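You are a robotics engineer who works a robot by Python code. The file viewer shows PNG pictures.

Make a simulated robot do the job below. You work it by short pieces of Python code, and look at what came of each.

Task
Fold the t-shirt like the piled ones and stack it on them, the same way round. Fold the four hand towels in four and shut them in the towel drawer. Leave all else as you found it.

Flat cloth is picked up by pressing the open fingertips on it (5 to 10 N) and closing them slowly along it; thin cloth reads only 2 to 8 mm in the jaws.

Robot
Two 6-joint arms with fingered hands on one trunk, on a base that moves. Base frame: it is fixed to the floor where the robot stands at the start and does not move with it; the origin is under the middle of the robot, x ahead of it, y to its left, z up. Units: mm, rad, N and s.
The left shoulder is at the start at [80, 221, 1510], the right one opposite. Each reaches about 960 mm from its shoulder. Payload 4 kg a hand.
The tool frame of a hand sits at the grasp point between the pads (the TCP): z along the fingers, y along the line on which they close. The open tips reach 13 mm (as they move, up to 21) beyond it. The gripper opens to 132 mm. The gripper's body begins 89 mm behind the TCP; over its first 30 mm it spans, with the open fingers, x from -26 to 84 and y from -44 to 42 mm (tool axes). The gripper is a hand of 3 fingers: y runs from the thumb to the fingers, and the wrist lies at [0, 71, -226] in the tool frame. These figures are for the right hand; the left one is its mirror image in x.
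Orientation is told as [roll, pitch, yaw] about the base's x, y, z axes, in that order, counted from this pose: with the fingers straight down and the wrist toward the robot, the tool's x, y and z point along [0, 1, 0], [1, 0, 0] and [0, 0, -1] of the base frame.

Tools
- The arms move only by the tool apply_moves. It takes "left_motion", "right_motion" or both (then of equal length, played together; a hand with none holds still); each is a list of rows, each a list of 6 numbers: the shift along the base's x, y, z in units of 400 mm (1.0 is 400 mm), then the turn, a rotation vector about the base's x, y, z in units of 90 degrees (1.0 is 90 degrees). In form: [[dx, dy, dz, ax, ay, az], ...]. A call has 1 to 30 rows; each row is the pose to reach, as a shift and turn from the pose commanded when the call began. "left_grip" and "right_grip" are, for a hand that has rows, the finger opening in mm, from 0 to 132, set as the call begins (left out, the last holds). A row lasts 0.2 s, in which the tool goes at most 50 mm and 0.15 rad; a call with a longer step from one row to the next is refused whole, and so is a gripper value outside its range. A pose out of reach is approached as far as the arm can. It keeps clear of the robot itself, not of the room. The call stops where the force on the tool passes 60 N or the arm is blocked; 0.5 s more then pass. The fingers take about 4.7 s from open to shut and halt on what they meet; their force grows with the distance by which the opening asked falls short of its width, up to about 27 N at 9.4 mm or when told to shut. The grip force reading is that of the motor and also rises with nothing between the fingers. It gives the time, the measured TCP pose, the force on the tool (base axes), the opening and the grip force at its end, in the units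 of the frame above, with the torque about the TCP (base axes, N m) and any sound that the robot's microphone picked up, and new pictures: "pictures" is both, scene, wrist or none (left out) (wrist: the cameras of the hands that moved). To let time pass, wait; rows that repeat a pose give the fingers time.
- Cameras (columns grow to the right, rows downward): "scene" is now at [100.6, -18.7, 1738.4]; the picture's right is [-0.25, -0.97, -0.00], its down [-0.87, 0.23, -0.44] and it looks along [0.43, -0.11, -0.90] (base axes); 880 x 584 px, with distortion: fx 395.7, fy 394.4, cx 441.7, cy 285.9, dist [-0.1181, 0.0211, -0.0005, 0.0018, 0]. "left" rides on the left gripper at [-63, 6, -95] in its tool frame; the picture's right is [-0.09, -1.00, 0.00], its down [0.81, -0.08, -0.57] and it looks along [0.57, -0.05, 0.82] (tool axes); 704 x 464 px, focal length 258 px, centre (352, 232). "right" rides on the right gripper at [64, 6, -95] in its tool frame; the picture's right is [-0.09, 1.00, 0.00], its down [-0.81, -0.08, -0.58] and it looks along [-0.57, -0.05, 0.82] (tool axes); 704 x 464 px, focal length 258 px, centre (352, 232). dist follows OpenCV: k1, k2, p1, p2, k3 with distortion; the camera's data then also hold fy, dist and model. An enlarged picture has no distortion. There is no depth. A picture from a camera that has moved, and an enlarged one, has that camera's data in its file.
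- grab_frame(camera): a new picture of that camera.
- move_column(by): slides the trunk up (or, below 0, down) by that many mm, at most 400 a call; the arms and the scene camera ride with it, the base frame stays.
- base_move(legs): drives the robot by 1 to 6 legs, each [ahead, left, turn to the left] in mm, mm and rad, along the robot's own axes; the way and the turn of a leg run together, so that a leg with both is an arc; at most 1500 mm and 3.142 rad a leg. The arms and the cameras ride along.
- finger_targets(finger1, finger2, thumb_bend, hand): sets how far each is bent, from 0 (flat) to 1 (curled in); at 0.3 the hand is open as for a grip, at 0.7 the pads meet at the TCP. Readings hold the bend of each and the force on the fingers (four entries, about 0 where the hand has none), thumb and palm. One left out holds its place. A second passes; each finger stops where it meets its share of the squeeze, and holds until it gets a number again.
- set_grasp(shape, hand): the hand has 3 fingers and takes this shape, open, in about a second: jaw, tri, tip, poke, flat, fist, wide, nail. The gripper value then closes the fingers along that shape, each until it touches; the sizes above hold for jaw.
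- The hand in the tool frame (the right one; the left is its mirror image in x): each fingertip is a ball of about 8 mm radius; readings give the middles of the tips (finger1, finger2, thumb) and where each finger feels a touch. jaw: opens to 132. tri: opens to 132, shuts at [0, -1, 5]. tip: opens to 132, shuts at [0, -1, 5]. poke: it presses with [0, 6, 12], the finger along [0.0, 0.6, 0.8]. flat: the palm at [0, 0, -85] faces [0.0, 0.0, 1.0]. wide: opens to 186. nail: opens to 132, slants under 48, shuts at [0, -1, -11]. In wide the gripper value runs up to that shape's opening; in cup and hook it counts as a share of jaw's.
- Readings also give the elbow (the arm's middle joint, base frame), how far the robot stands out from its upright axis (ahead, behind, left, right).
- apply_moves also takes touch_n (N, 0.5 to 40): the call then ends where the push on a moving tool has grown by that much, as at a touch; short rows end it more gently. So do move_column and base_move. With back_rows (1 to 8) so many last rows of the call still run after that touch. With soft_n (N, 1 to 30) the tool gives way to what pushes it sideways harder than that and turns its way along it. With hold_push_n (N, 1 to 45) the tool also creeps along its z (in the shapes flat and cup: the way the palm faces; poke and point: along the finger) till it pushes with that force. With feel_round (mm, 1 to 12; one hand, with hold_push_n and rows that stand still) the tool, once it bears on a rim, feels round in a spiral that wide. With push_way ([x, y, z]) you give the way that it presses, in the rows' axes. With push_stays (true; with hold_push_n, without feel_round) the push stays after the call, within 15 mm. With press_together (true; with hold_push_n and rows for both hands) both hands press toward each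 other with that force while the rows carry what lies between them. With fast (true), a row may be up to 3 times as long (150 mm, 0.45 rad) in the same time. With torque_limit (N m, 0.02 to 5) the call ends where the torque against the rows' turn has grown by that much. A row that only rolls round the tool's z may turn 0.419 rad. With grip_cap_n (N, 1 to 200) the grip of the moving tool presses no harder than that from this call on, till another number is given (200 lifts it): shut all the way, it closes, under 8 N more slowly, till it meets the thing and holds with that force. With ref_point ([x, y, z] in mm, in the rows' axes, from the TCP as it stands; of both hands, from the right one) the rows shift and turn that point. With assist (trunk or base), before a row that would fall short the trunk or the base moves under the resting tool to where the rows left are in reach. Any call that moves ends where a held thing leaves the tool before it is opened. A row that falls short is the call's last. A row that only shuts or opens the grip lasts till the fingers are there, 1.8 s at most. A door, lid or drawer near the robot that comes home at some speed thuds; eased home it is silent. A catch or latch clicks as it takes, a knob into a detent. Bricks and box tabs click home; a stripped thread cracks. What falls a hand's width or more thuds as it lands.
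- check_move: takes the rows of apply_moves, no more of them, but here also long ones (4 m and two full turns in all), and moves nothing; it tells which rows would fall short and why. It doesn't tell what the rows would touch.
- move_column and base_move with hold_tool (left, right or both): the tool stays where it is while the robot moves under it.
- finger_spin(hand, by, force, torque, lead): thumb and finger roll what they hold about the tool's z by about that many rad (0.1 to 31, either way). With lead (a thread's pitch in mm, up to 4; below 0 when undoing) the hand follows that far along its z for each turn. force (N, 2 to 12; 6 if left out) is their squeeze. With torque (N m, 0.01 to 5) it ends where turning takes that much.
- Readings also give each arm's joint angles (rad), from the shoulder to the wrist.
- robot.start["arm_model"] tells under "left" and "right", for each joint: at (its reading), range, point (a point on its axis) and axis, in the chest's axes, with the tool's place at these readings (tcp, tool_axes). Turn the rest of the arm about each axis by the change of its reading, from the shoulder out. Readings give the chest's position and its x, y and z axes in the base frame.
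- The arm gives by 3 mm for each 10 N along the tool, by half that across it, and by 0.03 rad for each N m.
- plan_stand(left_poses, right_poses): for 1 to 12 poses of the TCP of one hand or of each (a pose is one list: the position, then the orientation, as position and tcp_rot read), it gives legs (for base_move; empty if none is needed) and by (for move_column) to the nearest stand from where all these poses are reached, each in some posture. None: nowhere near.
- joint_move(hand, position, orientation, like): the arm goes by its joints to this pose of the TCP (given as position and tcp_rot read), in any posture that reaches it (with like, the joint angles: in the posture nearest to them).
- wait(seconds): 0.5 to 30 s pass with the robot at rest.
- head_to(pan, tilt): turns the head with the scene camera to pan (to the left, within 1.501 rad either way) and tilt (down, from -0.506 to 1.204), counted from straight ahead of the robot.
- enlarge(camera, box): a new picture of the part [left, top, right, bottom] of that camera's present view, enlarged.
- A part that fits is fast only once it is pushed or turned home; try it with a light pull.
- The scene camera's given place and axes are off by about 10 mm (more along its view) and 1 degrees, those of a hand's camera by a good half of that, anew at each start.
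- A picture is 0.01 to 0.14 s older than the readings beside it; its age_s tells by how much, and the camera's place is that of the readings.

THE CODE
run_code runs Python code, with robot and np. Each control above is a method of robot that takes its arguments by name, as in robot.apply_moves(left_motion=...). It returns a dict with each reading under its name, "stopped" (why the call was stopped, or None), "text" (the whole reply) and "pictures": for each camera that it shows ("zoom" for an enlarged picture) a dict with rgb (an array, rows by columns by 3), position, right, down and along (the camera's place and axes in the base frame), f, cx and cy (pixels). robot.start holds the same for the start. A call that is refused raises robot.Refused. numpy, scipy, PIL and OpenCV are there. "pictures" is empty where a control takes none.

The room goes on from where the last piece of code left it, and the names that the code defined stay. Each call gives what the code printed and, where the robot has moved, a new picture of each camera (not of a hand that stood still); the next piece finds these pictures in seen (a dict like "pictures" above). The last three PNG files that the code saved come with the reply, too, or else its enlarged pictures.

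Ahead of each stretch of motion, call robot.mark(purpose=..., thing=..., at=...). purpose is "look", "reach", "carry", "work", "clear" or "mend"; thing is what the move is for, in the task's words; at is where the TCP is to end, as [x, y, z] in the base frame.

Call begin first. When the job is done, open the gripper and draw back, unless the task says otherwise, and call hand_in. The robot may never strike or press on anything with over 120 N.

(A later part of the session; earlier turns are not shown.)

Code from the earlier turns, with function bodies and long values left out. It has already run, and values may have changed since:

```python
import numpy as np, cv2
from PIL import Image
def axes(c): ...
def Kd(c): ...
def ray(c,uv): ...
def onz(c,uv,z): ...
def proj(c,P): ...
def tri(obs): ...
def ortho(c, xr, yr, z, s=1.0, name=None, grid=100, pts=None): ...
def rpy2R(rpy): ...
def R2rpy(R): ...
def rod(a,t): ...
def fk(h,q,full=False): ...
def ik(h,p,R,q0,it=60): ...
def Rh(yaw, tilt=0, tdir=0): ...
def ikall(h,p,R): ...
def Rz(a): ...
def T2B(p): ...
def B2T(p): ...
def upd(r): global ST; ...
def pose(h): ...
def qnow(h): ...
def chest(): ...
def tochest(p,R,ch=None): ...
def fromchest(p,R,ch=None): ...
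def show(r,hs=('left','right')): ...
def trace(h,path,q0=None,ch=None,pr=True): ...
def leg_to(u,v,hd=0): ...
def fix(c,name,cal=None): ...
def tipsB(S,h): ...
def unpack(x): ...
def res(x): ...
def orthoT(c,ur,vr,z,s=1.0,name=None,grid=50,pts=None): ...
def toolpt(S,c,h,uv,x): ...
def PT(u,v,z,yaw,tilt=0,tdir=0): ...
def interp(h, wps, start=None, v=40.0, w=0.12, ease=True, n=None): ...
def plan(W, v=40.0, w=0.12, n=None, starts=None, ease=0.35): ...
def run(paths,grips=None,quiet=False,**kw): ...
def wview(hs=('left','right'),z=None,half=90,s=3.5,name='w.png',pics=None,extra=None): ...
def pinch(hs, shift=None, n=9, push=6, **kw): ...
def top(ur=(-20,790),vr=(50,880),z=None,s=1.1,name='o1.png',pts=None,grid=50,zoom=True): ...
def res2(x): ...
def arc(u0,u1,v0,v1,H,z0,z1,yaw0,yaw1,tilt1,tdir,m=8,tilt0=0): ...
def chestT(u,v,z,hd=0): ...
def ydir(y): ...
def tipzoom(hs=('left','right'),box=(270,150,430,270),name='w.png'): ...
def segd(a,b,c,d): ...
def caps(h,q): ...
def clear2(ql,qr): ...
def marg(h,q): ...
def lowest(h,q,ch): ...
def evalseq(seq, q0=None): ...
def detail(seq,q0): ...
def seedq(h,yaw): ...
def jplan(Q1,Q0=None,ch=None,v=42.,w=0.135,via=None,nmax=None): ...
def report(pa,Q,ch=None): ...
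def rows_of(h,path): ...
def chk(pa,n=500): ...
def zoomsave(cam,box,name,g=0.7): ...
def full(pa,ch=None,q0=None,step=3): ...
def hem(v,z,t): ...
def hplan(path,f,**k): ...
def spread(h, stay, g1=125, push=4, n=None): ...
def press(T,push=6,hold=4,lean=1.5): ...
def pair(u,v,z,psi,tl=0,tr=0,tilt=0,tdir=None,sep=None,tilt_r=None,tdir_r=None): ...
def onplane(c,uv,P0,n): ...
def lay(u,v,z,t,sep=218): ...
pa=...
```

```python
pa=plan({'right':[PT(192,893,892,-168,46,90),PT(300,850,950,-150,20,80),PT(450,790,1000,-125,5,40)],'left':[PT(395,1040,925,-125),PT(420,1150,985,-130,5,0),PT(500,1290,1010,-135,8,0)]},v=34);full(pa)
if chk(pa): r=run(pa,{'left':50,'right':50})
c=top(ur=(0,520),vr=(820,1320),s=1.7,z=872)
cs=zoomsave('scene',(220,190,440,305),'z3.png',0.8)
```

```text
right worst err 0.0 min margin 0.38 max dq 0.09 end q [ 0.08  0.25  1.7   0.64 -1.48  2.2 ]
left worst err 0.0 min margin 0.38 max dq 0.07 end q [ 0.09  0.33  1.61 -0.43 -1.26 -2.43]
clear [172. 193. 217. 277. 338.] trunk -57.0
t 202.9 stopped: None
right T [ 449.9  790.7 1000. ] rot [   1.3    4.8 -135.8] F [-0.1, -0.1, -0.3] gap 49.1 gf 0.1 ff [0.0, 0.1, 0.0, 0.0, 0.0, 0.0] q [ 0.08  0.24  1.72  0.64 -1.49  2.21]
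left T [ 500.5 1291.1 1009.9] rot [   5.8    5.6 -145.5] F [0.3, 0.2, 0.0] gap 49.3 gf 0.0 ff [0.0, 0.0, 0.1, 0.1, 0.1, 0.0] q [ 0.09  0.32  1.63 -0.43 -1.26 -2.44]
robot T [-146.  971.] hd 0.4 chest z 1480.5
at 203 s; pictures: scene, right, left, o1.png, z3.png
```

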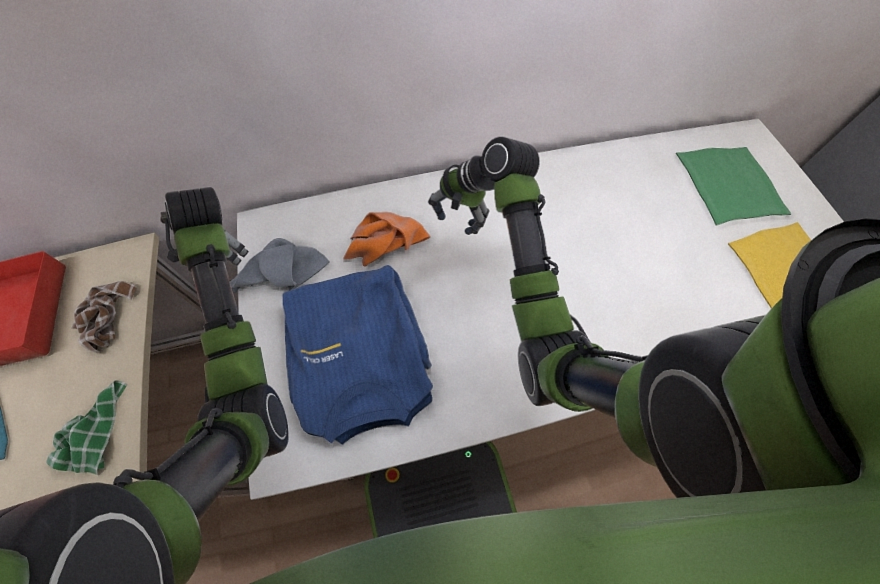

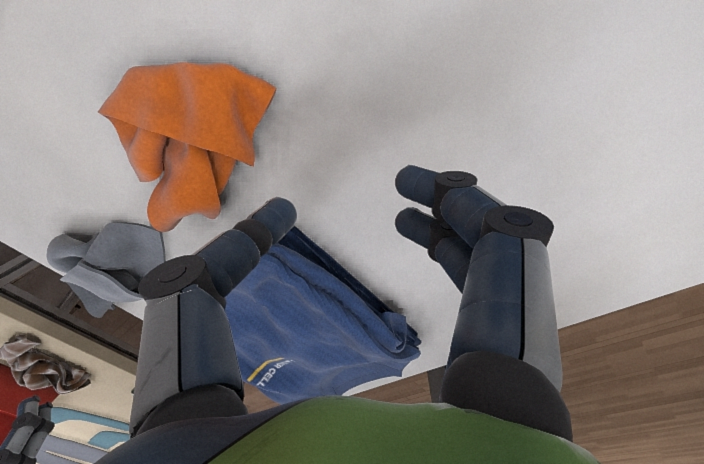

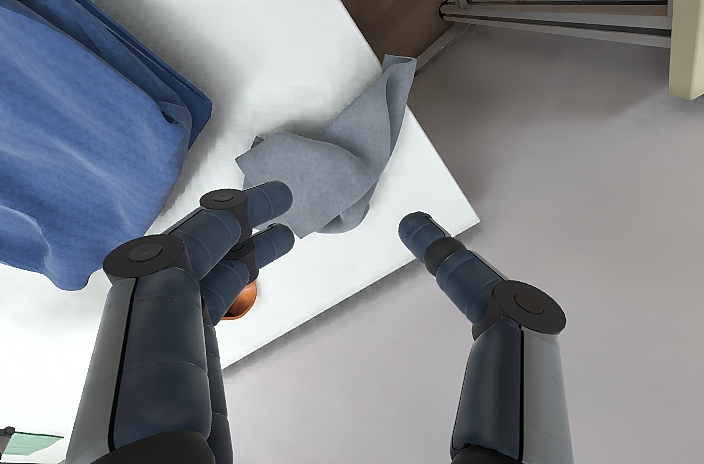

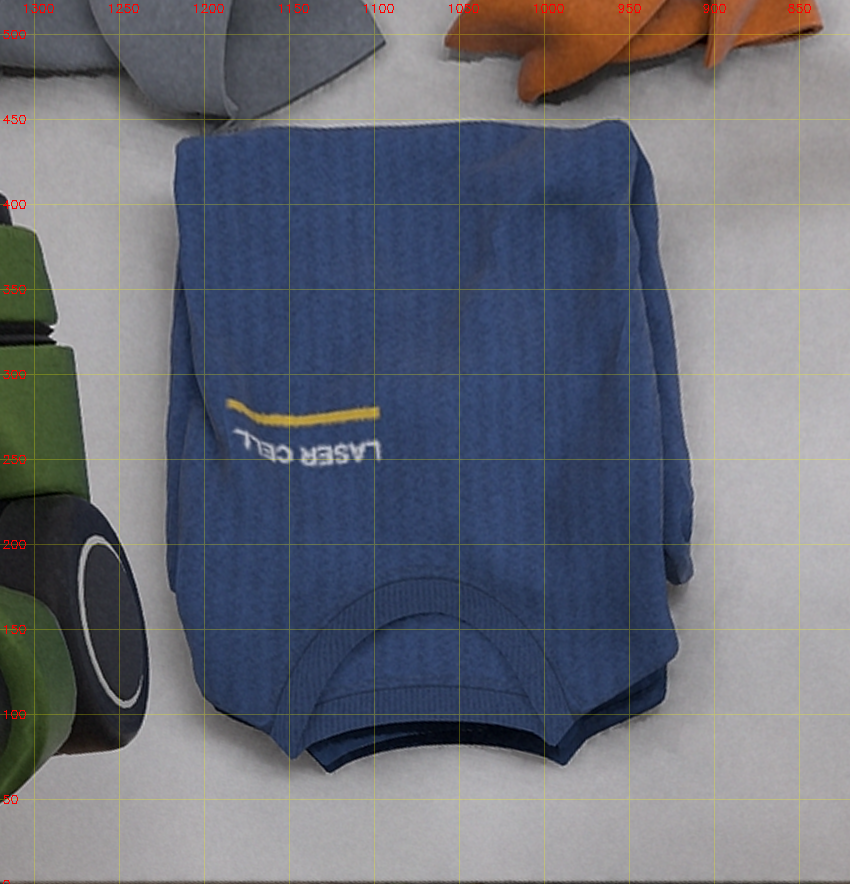

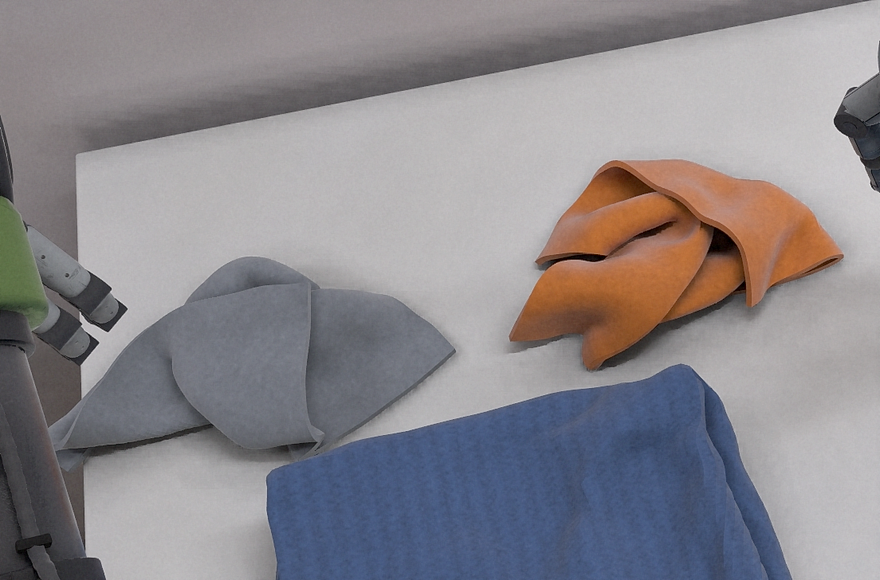

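```python
zo_r=zoomsave('right',(70,45,300,240),'z1.png',0.8)
zo_s=zoomsave('scene',(338,200,436,272),'z2.png',0.8)
zg_s=zoomsave('scene',(222,228,335,298),'z3.png',0.7)
```

```text
at 203 s; pictures: z1.png, z2.png, z3.png
```

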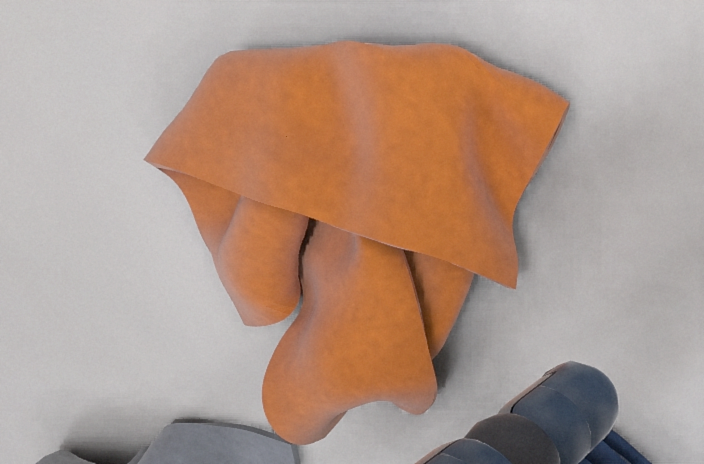

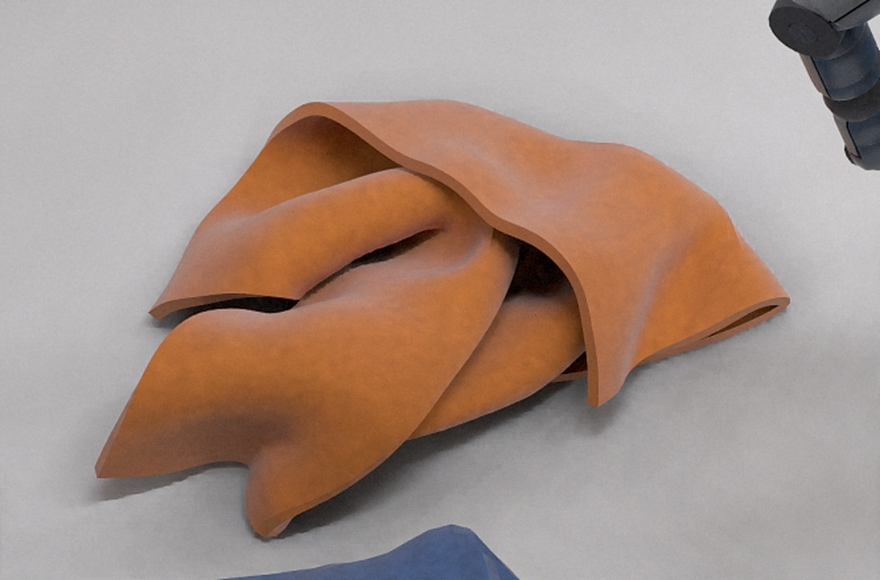

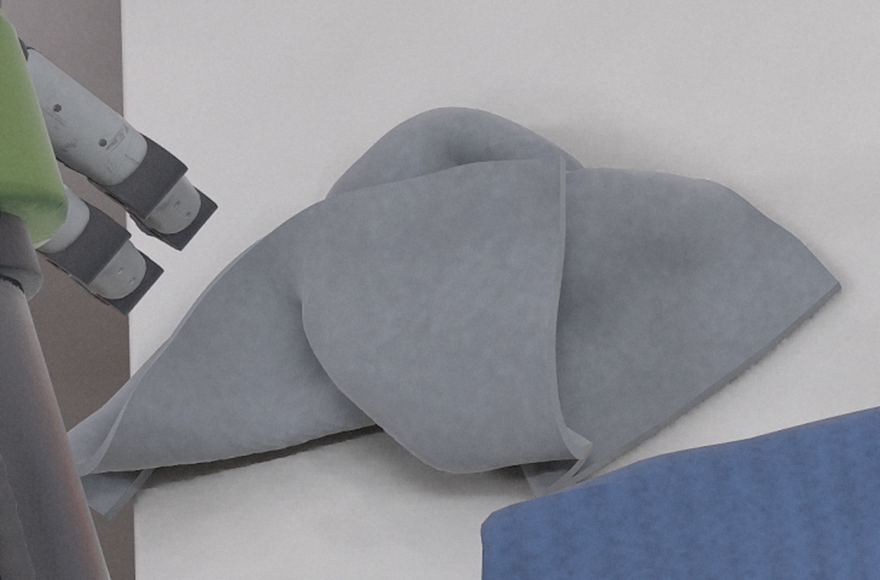

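```python
zg_l=zoomsave('left',(215,40,440,245),'z1.png',0.8)
zg_r=zoomsave('right',(35,210,175,325),'z2.png',0.7)
```

```text
at 203 s; pictures: z1.png, z2.png
```

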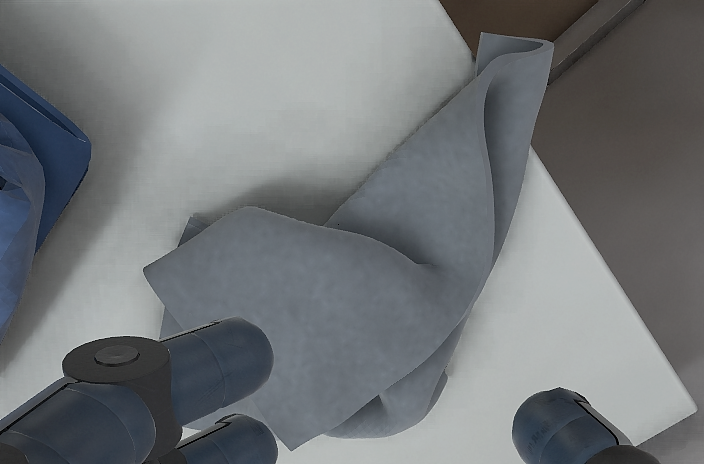

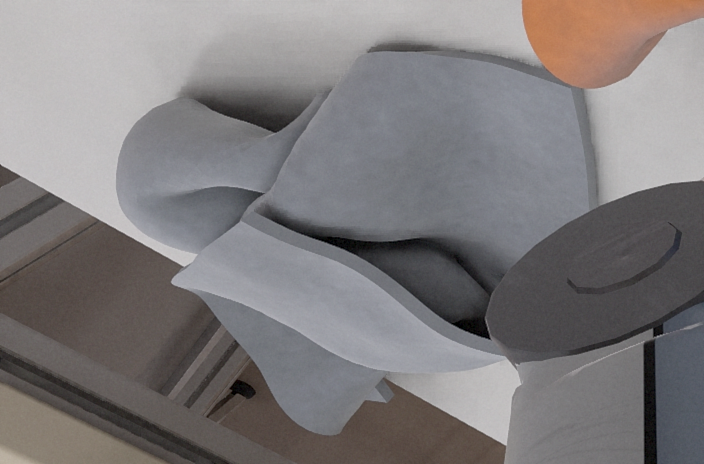

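```python
def T3(*obs):
    P,e=tri([(c_,np.array(uv,float)) for c_,uv in obs]);return B2T(P).round(1),np.round(e,1)
print('F',T3((zg_s,(562,157)),(zg_l,(292,450)),(zg_r,(172,283))))
print('G',T3((zg_s,(105,517)),(zg_l,(482,33)),(zg_r,(385,400))))
print('E',T3((zg_s,(840,287)),(zg_r,(580,90))))
print('H',T3((zg_s,(590,445)),(zg_l,(143,270))))
def curve3(c1,pts1,c2,poly2):
    # match points of a curve in picture 1 to a polyline in picture 2 by least ray distance
    poly2=np.array(poly2,float);d=np.r_[0,np.cumsum(np.linalg.norm(np.diff(poly2,axis=0),axis=1))];s=np.linspace(0,d[-1],200)
    dense=np.c_[np.interp(s,d,poly2[:,0]),np.interp(s,d,poly2[:,1])];V2=ray(c2,dense);out=[]
    for p in pts1:
        v1=ray(c1,[p])[0];n=np.cross(v1,V2);dist=np.abs(n@(c2['position']-c1['position']))/np.linalg.norm(n,axis=1)
        i=dist.argmin();P,e=tri([(c1,np.array(p,float)),(c2,dense[i])]);out.append(np.r_[B2T(P),dist[i]])
    return np.array(out).round(1)
print('F->G edge',curve3(zg_l,[(340,422),(400,380),(460,320),(492,250),(488,160)],zg_s,[(562,157),(500,161),(420,177),(320,203),(260,238),(200,300),(140,380),(95,470)]))
print('F->H edge',curve3(zg_s,[(563,200),(560,260),(553,330)],zg_r,[(172,283),(245,222),(262,210)]))
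print('F->H edge b',curve3(zg_s,[(563,200),(560,260),(553,330),(560,400)],zg_r,[(172,283),(240,318),(300,345),(380,372),(450,368),(500,355)]))
print('A',T3((zo_s,(598,405)),(zo_r,(517,288))),'B',T3((zo_s,(152,315)),(zo_r,(245,325))),'fold',T3((zo_s,(312,103)),(zo_r,(145,160))),'fold2',T3((zo_s,(788,300)),(zo_r,(568,102))))
print('A edge',curve3(zo_s,[(590,340),(570,275),(540,238),(495,215),(450,180),(400,155)],zo_r,[(517,288),(470,270),(400,248),(310,215),(240,195),(145,160)]))
print('A edge2',curve3(zo_s,[(615,395),(635,365),(700,335)],zo_r,[(517,288),(515,215),(545,150),(568,102)]))
print('B edge',curve3(zo_s,[(175,270),(205,215),(245,175)],zo_r,[(245,325),(220,275),(195,215),(165,172)]))
print('B edge2',curve3(zo_s,[(200,297),(250,295),(295,298)],zo_r,[(245,325),(275,324),(297,308),(302,290)]))
print('C',B2T(onz(zo_s,[(98,475)],825)))
```

```text
F (array([ 560.4, 1183.2,  893.4]), array([33.8, 13.6, 42.8]))
G (array([ 498.3, 1357. ,  823.7]), array([6.8, 4.3, 2.7]))
E (array([ 524.4, 1101.4,  824.7]), array([1.1, 1.5]))
H (array([ 469.9, 1188.1,  843.5]), array([4.6, 3.7]))
F->G edge [[ 579.8 1201.9  863.3    1.7]
 [ 598.6 1230.7  836.4    0. ]
 [ 585.4 1279.7  845.8    0.2]
 [ 570.6 1311.5  836.6    0.3]
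 [ 532.5 1332.8  846.     0.3]]
F->H edge [[ 561.1 1183.4  867.2   10.6]
 [ 555.5 1192.5  856.3   28.9]
 [ 548.8 1204.1  843.6   50.3]]
F->H edge b [[ 526.7 1170.7  907.1    0.1]
 [ 507.8 1175.1  901.4    0.1]
 [ 491.7 1183.8  886.4    0.1]
 [ 479.  1190.1  867.5    4.3]]
A (array([499. , 902.1, 843.3]), array([3.8, 3. ])) B (array([ 576.4, 1037.2,  832.9]), array([3.9, 3.3])) fold (array([627.2, 969.9, 859.3]), array([1.3, 1.7])) fold2 (array([534.2, 831.2, 826.8]), array([5.8, 5.1]))
A edge [[511.9 899.7 859.9   0. ]
 [528.5 901.6 873.8   0.1]
 [542.2 908.  877.3   0.2]
 [558.1 920.1 872.3   0. ]
 [575.8 931.5 871.4   0.1]
 [592.4 945.3 867.3   0.2]]
A edge2 [[526.6 892.5 800.7   0.1]
 [523.8 884.8 820.9   0. ]
 [529.9 861.1 821.1   0. ]]
B edge [[ 589.8 1026.5  834.1    0. ]
 [ 615.6 1013.9  825.6    0.1]
 [ 622.   997.5  834.4    0.1]]
B edge2 [[ 569.5 1019.2  845.     0. ]
 [ 562.1 1002.9  850.9    0. ]
 [ 565.3  989.4  839.5    0.2]]
C [[ 523.266 1063.877  825.   ]]
at 203 s; pictures: none, as the robot has not moved
```

```python
print('F s-r',T3((zg_s,(562,157)),(zg_r,(172,283))))
print('F s-l',T3((zg_s,(562,157)),(zg_l,(292,450))))
print('F l-r',T3((zg_l,(292,450)),(zg_r,(172,283))))
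for z in(860,880,900,920): print(z,B2T(onz(zg_s,[(562,157)],z)).round(),B2T(onz(zg_l,[(292,450)],z)).round(),B2T(onz(zg_r,[(172,283)],z)).round())
print(zg_l['f'],zg_r['f'],zg_s['f'])
```

```text
F s-r (array([ 555.6, 1173.1,  902.8]), array([22.9, 36. ]))
F s-l (array([ 568.7, 1178.4,  874.6]), array([4. , 2.7]))
F l-r (array([ 561.1, 1192.5,  897.1]), array([ 7.9, 16.6]))
860 [[ 578. 1182.  860.]] [[ 579. 1168.  860.]] [[ 578. 1278.  860.]]
880 [[ 563. 1177.  880.]] [[ 567. 1182.  880.]] [[ 571. 1234.  880.]]
900 [[ 549. 1171.  900.]] [[ 555. 1195.  900.]] [[ 564. 1190.  900.]]
920 [[ 534. 1166.  920.]] [[ 543. 1209.  920.]] [[ 557. 1146.  920.]]
585.1 1043.0 2860.9
at 203 s; pictures: none, as the robot has not moved
```

```python
print('F',T3((zg_s,(563,160)),(zg_l,(292,450)),(zg_r,(250,214))))
print('F->H',curve3(zg_s,[(563,200),(560,260),(553,330),(560,400)],zg_r,[(250,214),(300,240),(345,260),(400,305),(445,338),(500,354)]))
print('F->G',curve3(zg_l,[(320,435),(350,417),(400,380),(440,345),(480,295),(494,230),(488,160),(486,100)],zg_s,[(562,157),(500,161),(420,177),(320,203),(260,238),(200,300),(140,380),(95,470)]))
print('F->G r',curve3(zg_s,[(500,161),(420,177),(350,195)],zg_r,[(243,222),(172,283),(205,295)]))
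orthoT(zg_l,(430,670),(1080,1400),845,2.6,'z1.png',20)
orthoT(zg_s,(430,670),(1080,1400),845,2.6,'z2.png',20)
```

```text
F (array([ 566.5, 1178.9,  876.1]), array([5.5, 5.1, 4.1]))
F->H [[ 549.1 1179.4  875.1    0.1]
 [ 526.9 1182.9  873.3    0.1]
 [ 499.1 1187.   875.1    0. ]
 [ 479.3 1190.2  867.2    4.3]]
F->G [[ 569.5 1197.6  878.     2.4]
 [ 585.2 1204.1  856.1    2. ]
 [ 598.6 1230.7  836.4    0. ]
 [ 591.2 1263.   844.2    0.1]
 [ 584.7 1294.   839.2    0.3]
 [ 563.1 1317.6  837.3    0.2]
 [ 532.5 1332.8  846.     0.3]
 [ 514.9 1345.   841.3    0.2]]
F->G r [[ 566.7 1197.4  880.     0. ]
 [ 570.3 1225.7  875.3    0. ]
 [ 573.9 1251.6  868.5    0. ]]
at 203 s; pictures: z1.png, z2.png
```

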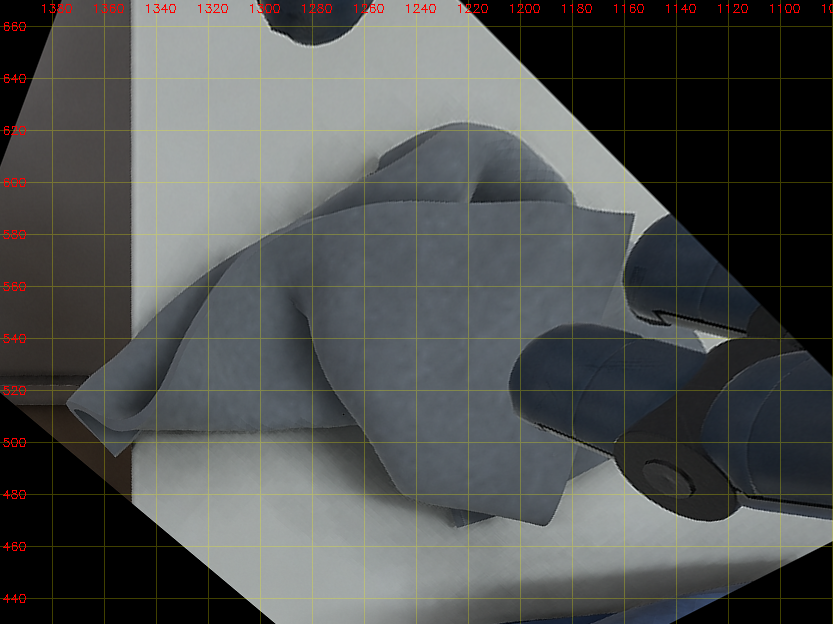

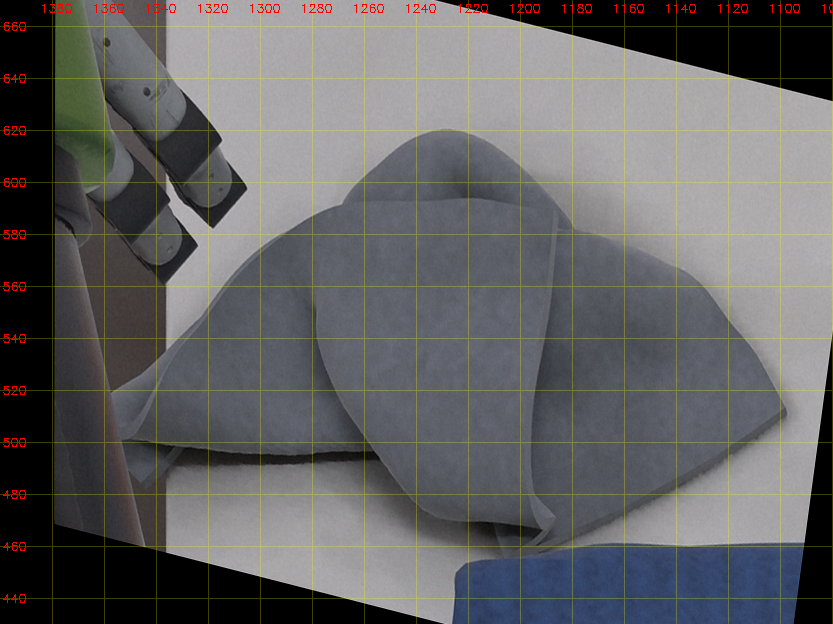

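```python
robot.mark(purpose='reach',thing='orange hand towel corners',at=T2B([512,893,900]).tolist())
pa=plan({'left':[PT(520,1050,1035,-95,25,-85)],'right':[PT(452,890,1045,-88)]},v=38);full(pa)
if chk(pa):
    r=run(pa,{'left':36,'right':36})
    r=upd(robot.base_move(legs=[leg_to(-86,971,0.4)]))
    r=upd(robot.move_column(by=-135));show(r)
za=zoomsave('right',(200,60,540,330),'z1.png',0.8)
zb=zoomsave('left',(160,60,500,330),'z2.png',0.8)
```

```text
left worst err 0.0 min margin 0.16 max dq 0.12 end q [-0.2   0.62  1.28 -0.29 -1.84 -1.52]
right worst err 0.2 min margin 0.16 max dq 0.05 end q [-0.12  0.45  1.56  0.73 -1.85  1.93]
clear [338. 250. 154.] trunk 113.0
t 205.3 stopped: None
left T [ 519.4 1049.7 1034.7] rot [   4.7  -24.5 -106.9] F [0.9, 0.3, -0.8] gap 36.4 gf 0.1 ff [0.0, 0.0, 0.0, 0.0, 0.0, 0.0] q [-0.2   0.6   1.3  -0.29 -1.85 -1.53]
right T [ 452.5  889.5 1044.4] rot [  0.   -0.1 -98.8] F [0.0, -0.2, -0.2] gap 37.0 gf 0.0 ff [0.1, 0.1, 0.1, 0.0, 0.0, 0.0] q [-0.12  0.44  1.57  0.72 -1.85  1.94]
robot T [-146.  971.] hd 0.4 chest z 1480.5
t 209.4 stopped: None
left T [ 579.7 1050.5  900.7] rot [   4.7  -24.5 -106.9] F [1.1, 0.1, -0.4] gap 36.4 gf 0.1 ff [0.1, 0.2, 0.0, 0.0, 0.0, 0.1] q [-0.2   0.61  1.31 -0.29 -1.86 -1.53]
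right T [512.4 890.4 910.5] rot [  0.   -0.1 -98.8] F [0.4, 0.4, -0.3] gap 37.0 gf 0.0 ff [0.0, 0.0, 0.0, 0.0, 0.0, 0.0] q [-0.12  0.45  1.58  0.73 -1.85  1.94]
robot T [-88. 974.] hd 0.7 chest z 1345.0
at 209 s; pictures: scene, right, left, z1.png, z2.png
```

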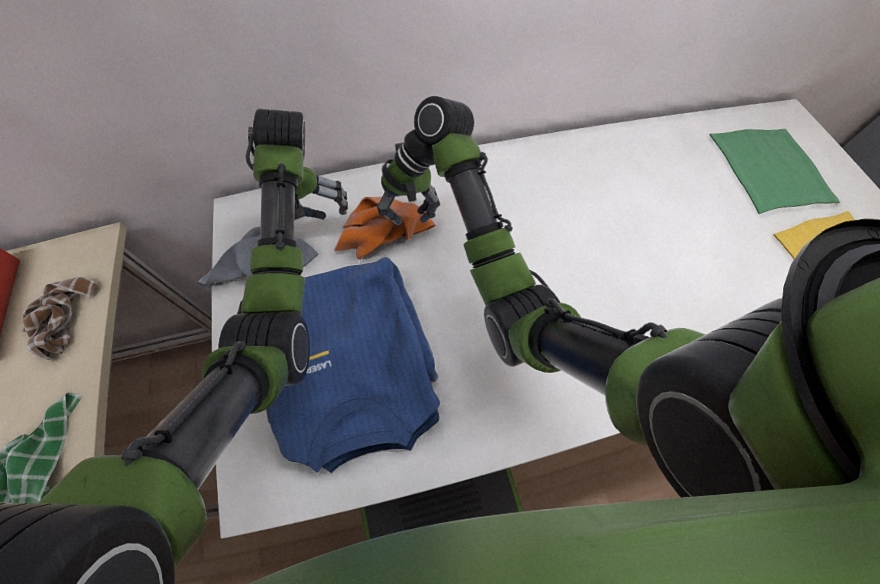

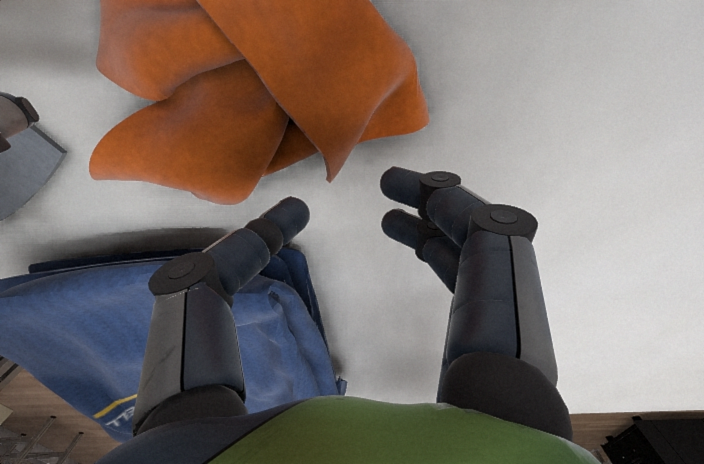

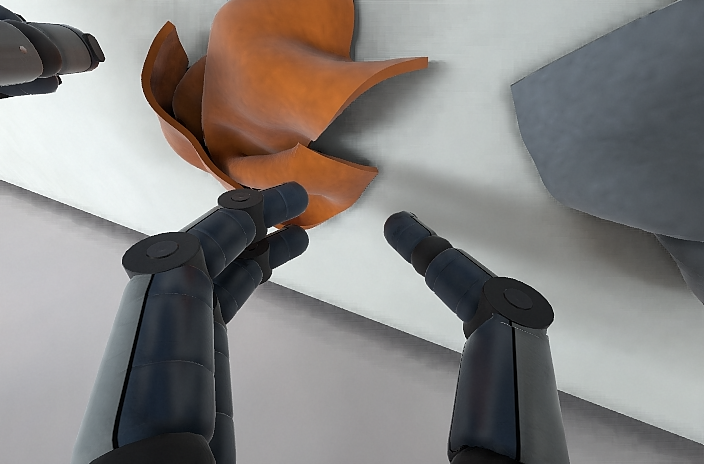

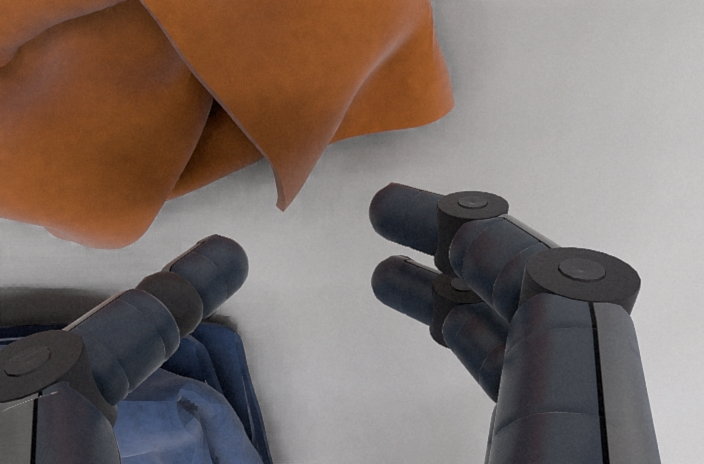

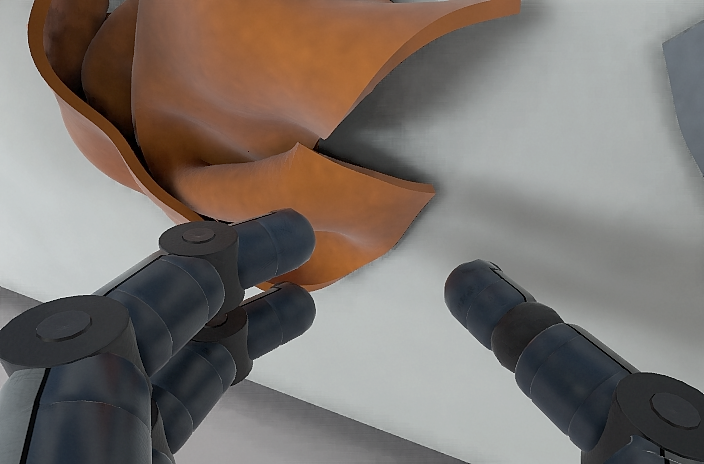

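```python
cl=fix(seen['left'],'left');cr=fix(seen['right'],'right')
print('A',T3((za,(283,211)),(cl,(168,22)),(zo_s,(598,405))))
print('B',T3((zb,(436,192)),(cr,(97,66)),(zo_s,(152,315))))
print('A edge',curve3(cr,[(324,158),(305,138),(290,118),(265,85),(243,57)],cl,[(168,22),(155,38),(145,62),(142,85),(155,110),(180,128),(205,160),(230,185)]))
print('A edge2',curve3(za,[(300,190),(330,145)],zo_s,[(605,405),(620,390),(635,365),(700,335)]))
print('B edge',curve3(zb,[(410,232),(385,257),(350,275),(315,290)],zo_s,[(152,315),(175,270),(205,215),(245,175),(275,135)]))
print('B edge2',curve3(zb,[(400,183),(350,165),(300,145)],zo_s,[(152,315),(175,302),(200,297),(250,295),(297,298)]))
```

```text
A (array([500.9, 902.9, 842.5]), array([6.3, 3.1, 8.5]))
B (array([ 580.4, 1038.6,  828.4]), array([8.2, 2.6, 7.3]))
A edge [[531.  903.3 874.8   0.1]
 [543.3 911.1 879.3   0. ]
 [552.4 917.6 875.9   0.1]
 [567.3 927.1 873.7   0.2]
 [578.5 934.4 873.1   0.2]]
A edge2 [[505.4 898.4 830.    0.1]
 [522.1 884.6 823.8   0. ]]
B edge [[ 612.5 1023.   813.4    0.1]
 [ 631.2 1008.8  811.3    0. ]
 [ 643.7  990.7  816.9    0.1]
 [ 635.3  985.1  840.5    6.4]]
B edge2 [[ 584.8 1021.8  823.2    0. ]
 [ 586.9  990.   808.1    0.1]
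 [ 566.   988.1  841.2    3.7]]
at 209 s; pictures: none, as the robot has not moved
```

```python
robot.mark(purpose='reach',thing='orange hand towel corners',at=T2B([519,897,855]).tolist())
pa=plan({'left':[PT(584,1027,852,-80,8,-80)],'right':[PT(519,897,856,-98)]},v=18);full(pa)
if chk(pa):
    r=run(pa)
    r=press({'left':(584,1026,846,-80)},push=6,hold=5,lean=6)
    robot.mark(purpose='work',thing='pinch the orange hand towel corners',at=T2B([587,1012,840]).tolist())
    r=pinch(['left'],{'left':14*ydir(-80)},n=9)
    r=run({'right':[pose('right')]*8},{'right':0})
za=zoomsave('right',(200,60,540,330),'z1.png',0.8)
zb=zoomsave('left',(160,60,500,330),'z2.png',0.8)
```

```text
left worst err 0.0 min margin 0.12 max dq 0.13 end q [-0.34  0.77  0.86 -0.51 -1.89 -1.16]
right worst err 0.0 min margin 0.21 max dq 0.06 end q [-0.14  0.4   1.48  0.67 -1.63  1.98]
clear [88. 45.] trunk 137.0
t 211.4 stopped: None
left T [ 583.  1026.5  851. ] rot [ -0.1  -7.7 -90.8] F [0.1, 0.7, 0.3] gap 36.4 gf 0.1 ff [0.0, 0.1, 0.1, 0.1, 0.0, 0.0] q [-0.34  0.76  0.88 -0.52 -1.89 -1.17]
right T [518.6 896.5 854.9] rot [   0.1   -0.1 -108.7] F [0.2, -0.3, 0.2] gap 37.0 gf 0.0 ff [0.0, 0.1, 0.0, 0.0, 0.1, 0.0] q [-0.14  0.39  1.49  0.66 -1.63  1.98]
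robot T [-88. 974.] hd 0.7 chest z 1345.1
t 212.9 stopped: None
left T [ 584.4 1025.   837.2] rot [  0.4  -6.1 -90.8] F [-2.0, 1.6, 7.2] gap 36.9 gf 0.1 ff [0.0, 0.0, 0.1, 0.1, 6.6, 0.1] q [-0.35  0.78  0.79 -0.53 -1.85 -1.13]
robot T [-88. 974.] hd 0.7 chest z 1345.3
t 215.3 stopped: None
left T [ 587.2 1010.4  836.9] rot [  0.4  -6.4 -90.8] F [0.9, 0.2, 4.5] gap 0.0 gf 26.7 ff [0.1, 0.1, 0.0, 0.1, 0.0, 0.0] q [-0.37  0.82  0.73 -0.52 -1.83 -1.1 ]
robot T [-88. 974.] hd 0.7 chest z 1345.1
t 218.9 stopped: None
right T [518.4 896.3 855. ] rot [   0.1   -0.1 -108.7] F [0.4, -0.1, 0.0] gap 0.0 gf 27.1 ff [0.0, 0.0, 0.1, 0.1, 0.0, 0.0] q [-0.14  0.39  1.49  0.66 -1.63  1.98]
robot T [-88. 974.] hd 0.7 chest z 1345.2
at 219 s; pictures: scene, right, left, z1.png, z2.png
```

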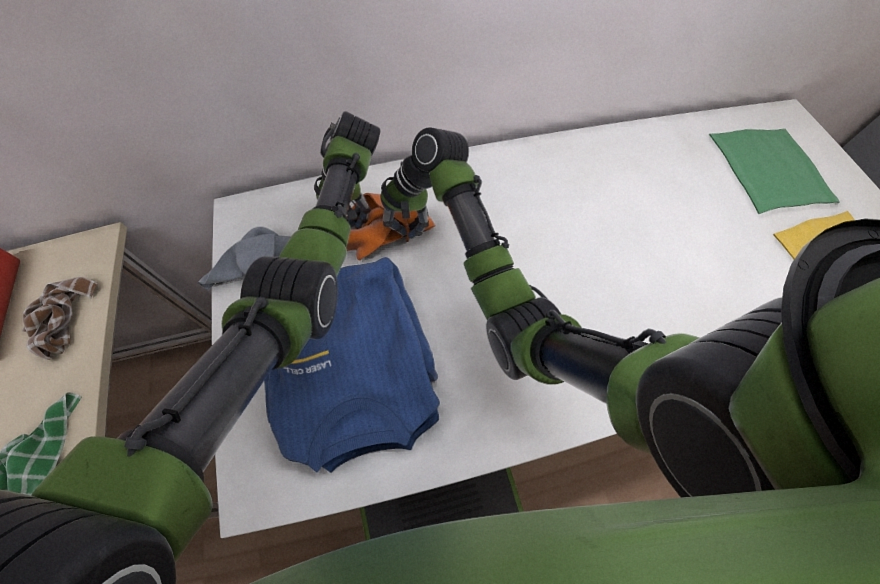

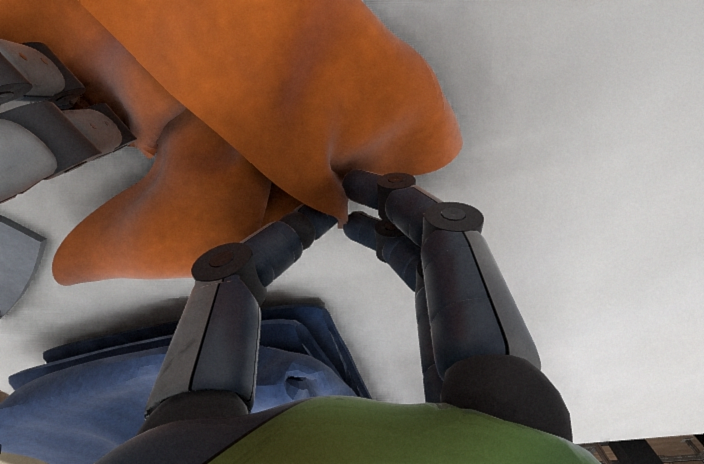

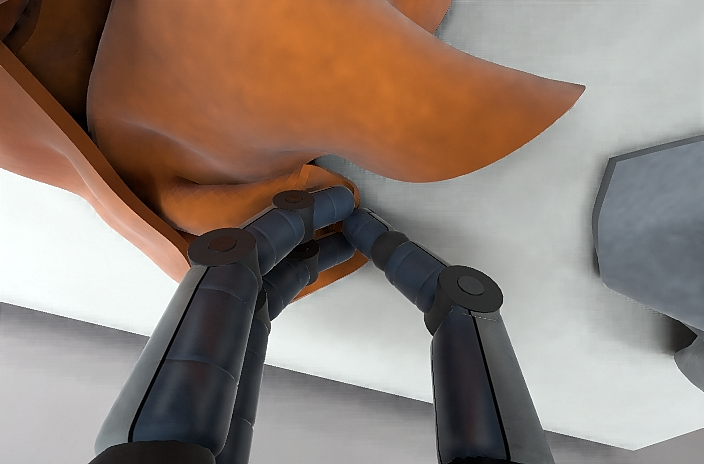

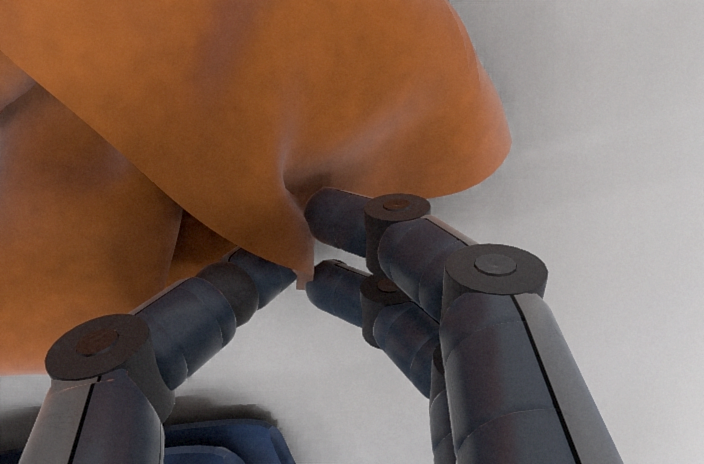

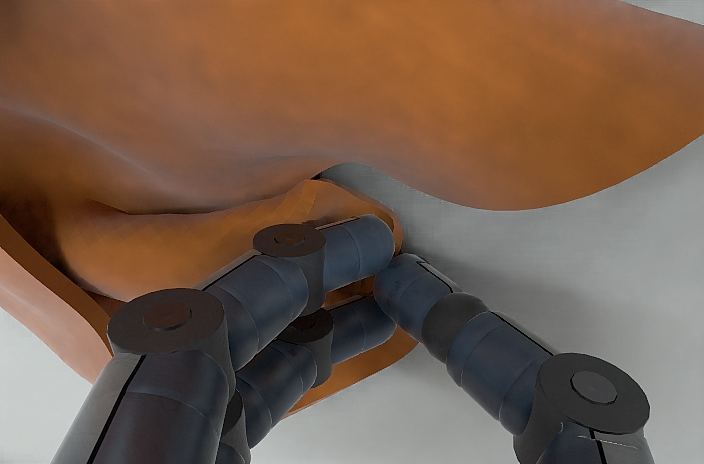

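```python
pa=plan({'left':[PT(587,1020,862,-80,8,-80)]},v=12)
r=run(pa)
tipzoom(box=(240,120,470,290))
```

```text
t 220.4 stopped: None
left T [ 586.1 1020.2  859.5] rot [ -0.3  -7.8 -90.7] F [0.3, 0.1, -0.3] gap 0.0 gf 24.9 ff [0.0, 0.1, 0.1, 0.0, 0.0, 0.0] q [-0.35  0.78  0.87 -0.51 -1.91 -1.17]
robot T [-88. 974.] hd 0.7 chest z 1345.1
at 221 s; pictures: scene, left, w.png
```

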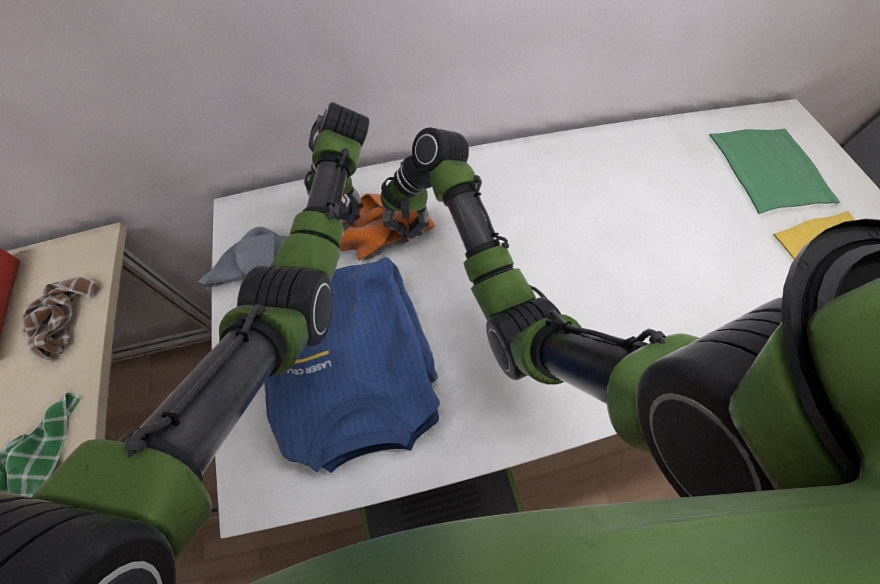

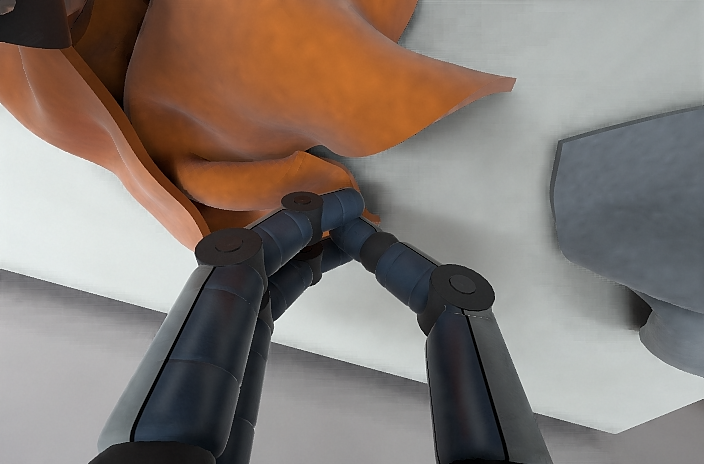

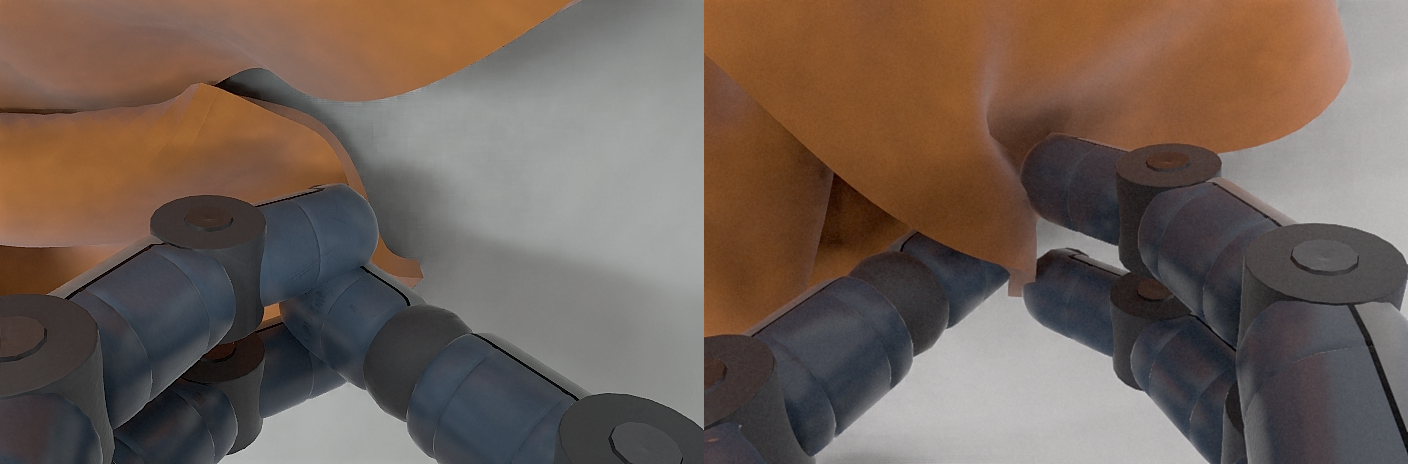

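```python
robot.mark(purpose='carry',thing='orange hand towel',at=T2B([450,760,1160]).tolist())
pa=plan({'right':[PT(520,880,920,-95,4,0),PT(480,790,1040,-65,18,0)],'left':[PT(560,1090,930,-90,10,-60),PT(420,1160,985,-120,10,-40)]},v=28);full(pa)
if chk(pa):
    r=run(pa,{'left':60})
    r=upd(robot.move_column(by=130));show(r)
cs=zoomsave('scene',(330,130,560,330),'z3.png',0.8)
```

```text
right worst err 91.4 min margin 0.0 max dq 0.08 end q [ 0.08  0.46  2.01  0.91 -2.01  1.65]
left worst err 0.0 min margin 0.01 max dq 0.13 end q [-0.2   0.19  2.2  -0.62 -1.92 -2.2 ]
clear [ 55.  95. 139. 201.] trunk 76.0
right hand would fall short: row 9, 10, 11, 12 (row 9: joint 5 at its end (1 is at the shoulder); short by 25.0 mm and 0.087 rad; the last pose is in reach with the trunk moved by 150.0 mm; with assist the robot looks for a place from which the rows are in reach)
left fingertips at the last pose, as now bent (base frame): [[1214.0, 1068.0, 980.0], [1233.0, 1053.0, 984.0], [1226.0, 1063.0, 984.0]]
right fingertips at the last pose, as now bent (base frame): [[1229.0, 682.0, 1038.0], [1205.0, 679.
at 221 s; pictures: scene, z3.png
```

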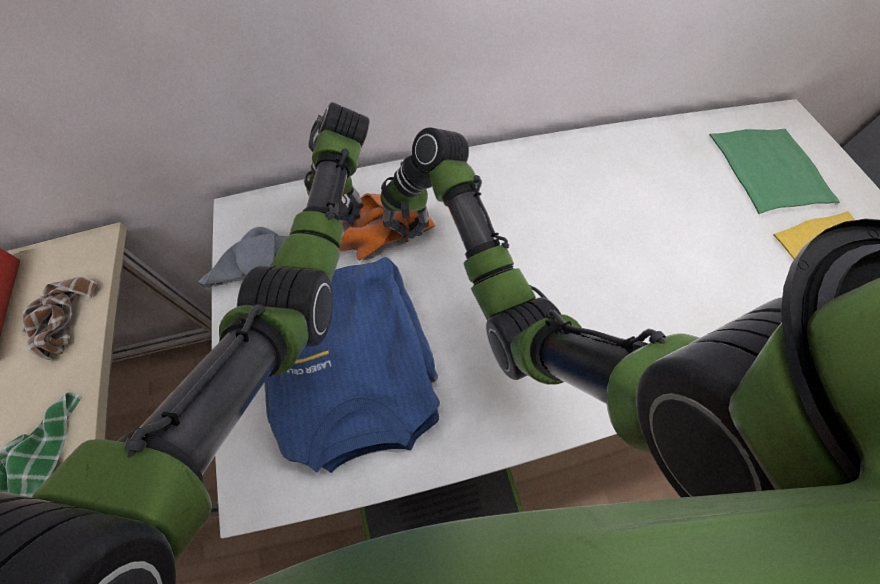

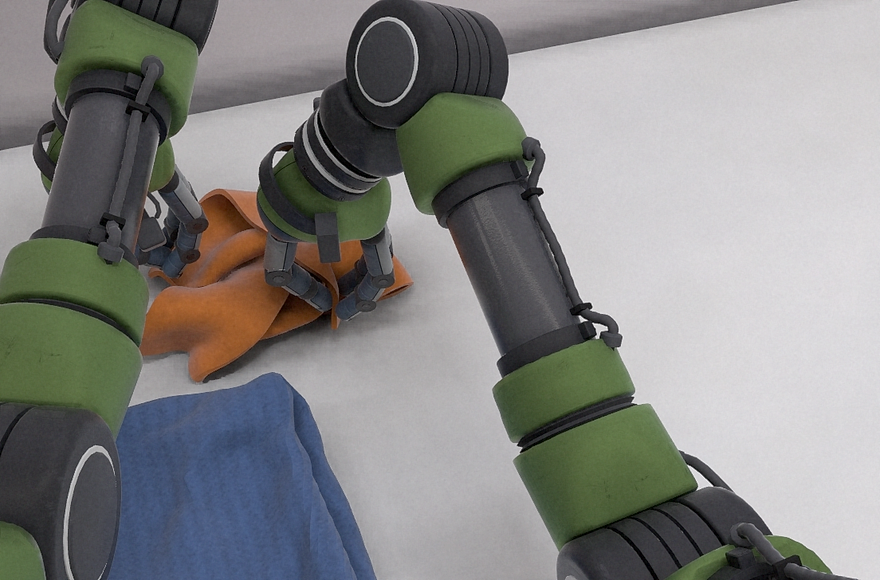

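```python
r=upd(robot.move_column(by=190));show(r)
pa=plan({'right':[PT(500,780,1175,-70,32,0)],'left':[PT(400,1130,1060,-120,10,-40)]},v=28);full(pa)
if chk(pa): r=run(pa,{'left':60})
cs=zoomsave('scene',(330,130,560,330),'z3.png',0.8)
```

```text
t 223.8 stopped: None
left T [ 585.7 1020.1 1048.9] rot [ -0.3  -7.8 -90.7] F [0.6, 0.2, 0.0] gap 0.0 gf 2.7 ff [0.0, 0.1, 0.1, 0.0, 0.0, 0.1] q [-0.35  0.78  0.87 -0.51 -1.91 -1.17]
right T [ 518.2  896.2 1043.5] rot [   0.1   -0.2 -108.7] F [0.4, -0.7, -0.6] gap 0.0 gf 27.3 ff [0.0, 0.0, 0.0, 0.0, 0.0, 0.0] q [-0.14  0.39  1.49  0.66 -1.63  1.98]
robot T [-88. 974.] hd 0.7 chest z 1534.9
right worst err 0.0 min margin 0.04 max dq 0.08 end q [ 0.1   0.24  2.06  0.74 -1.97  1.35]
left worst err 0.0 min margin 0.07 max dq 0.16 end q [-0.29 -0.01  2.06 -0.61 -1.68 -1.94]
clear [ 47.  73. 149. 228.] trunk 27.0
t 227.1 stopped: None
right T [ 499.3  780.5 1177. ] rot [ 30.2 -10.1 -83.5] F [0.1, 0.4, -0.3] gap 0.0 gf 27.0 ff [0.0, 0.0, 0.0, 0.1, 0.0, 0.0] q [ 0.1   0.24  2.06  0.75 -1.98  1.37]
left T [ 399.8 1130.4 1061.1] rot [   9.7   -1.7 -130.5] F [0.4, 0.5, -0.1] gap 60.0 gf 0.1 ff [0.1, 0.0, 0.1, 0.0, 0.0, 0.1] q [-0.29 -0.01  2.06 -0.61 -1.7  -1.94]
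robot T [-88. 974.] hd 0.7 chest z 1534.9
at 227 s; pictures: scene, right, left, z3.png
```

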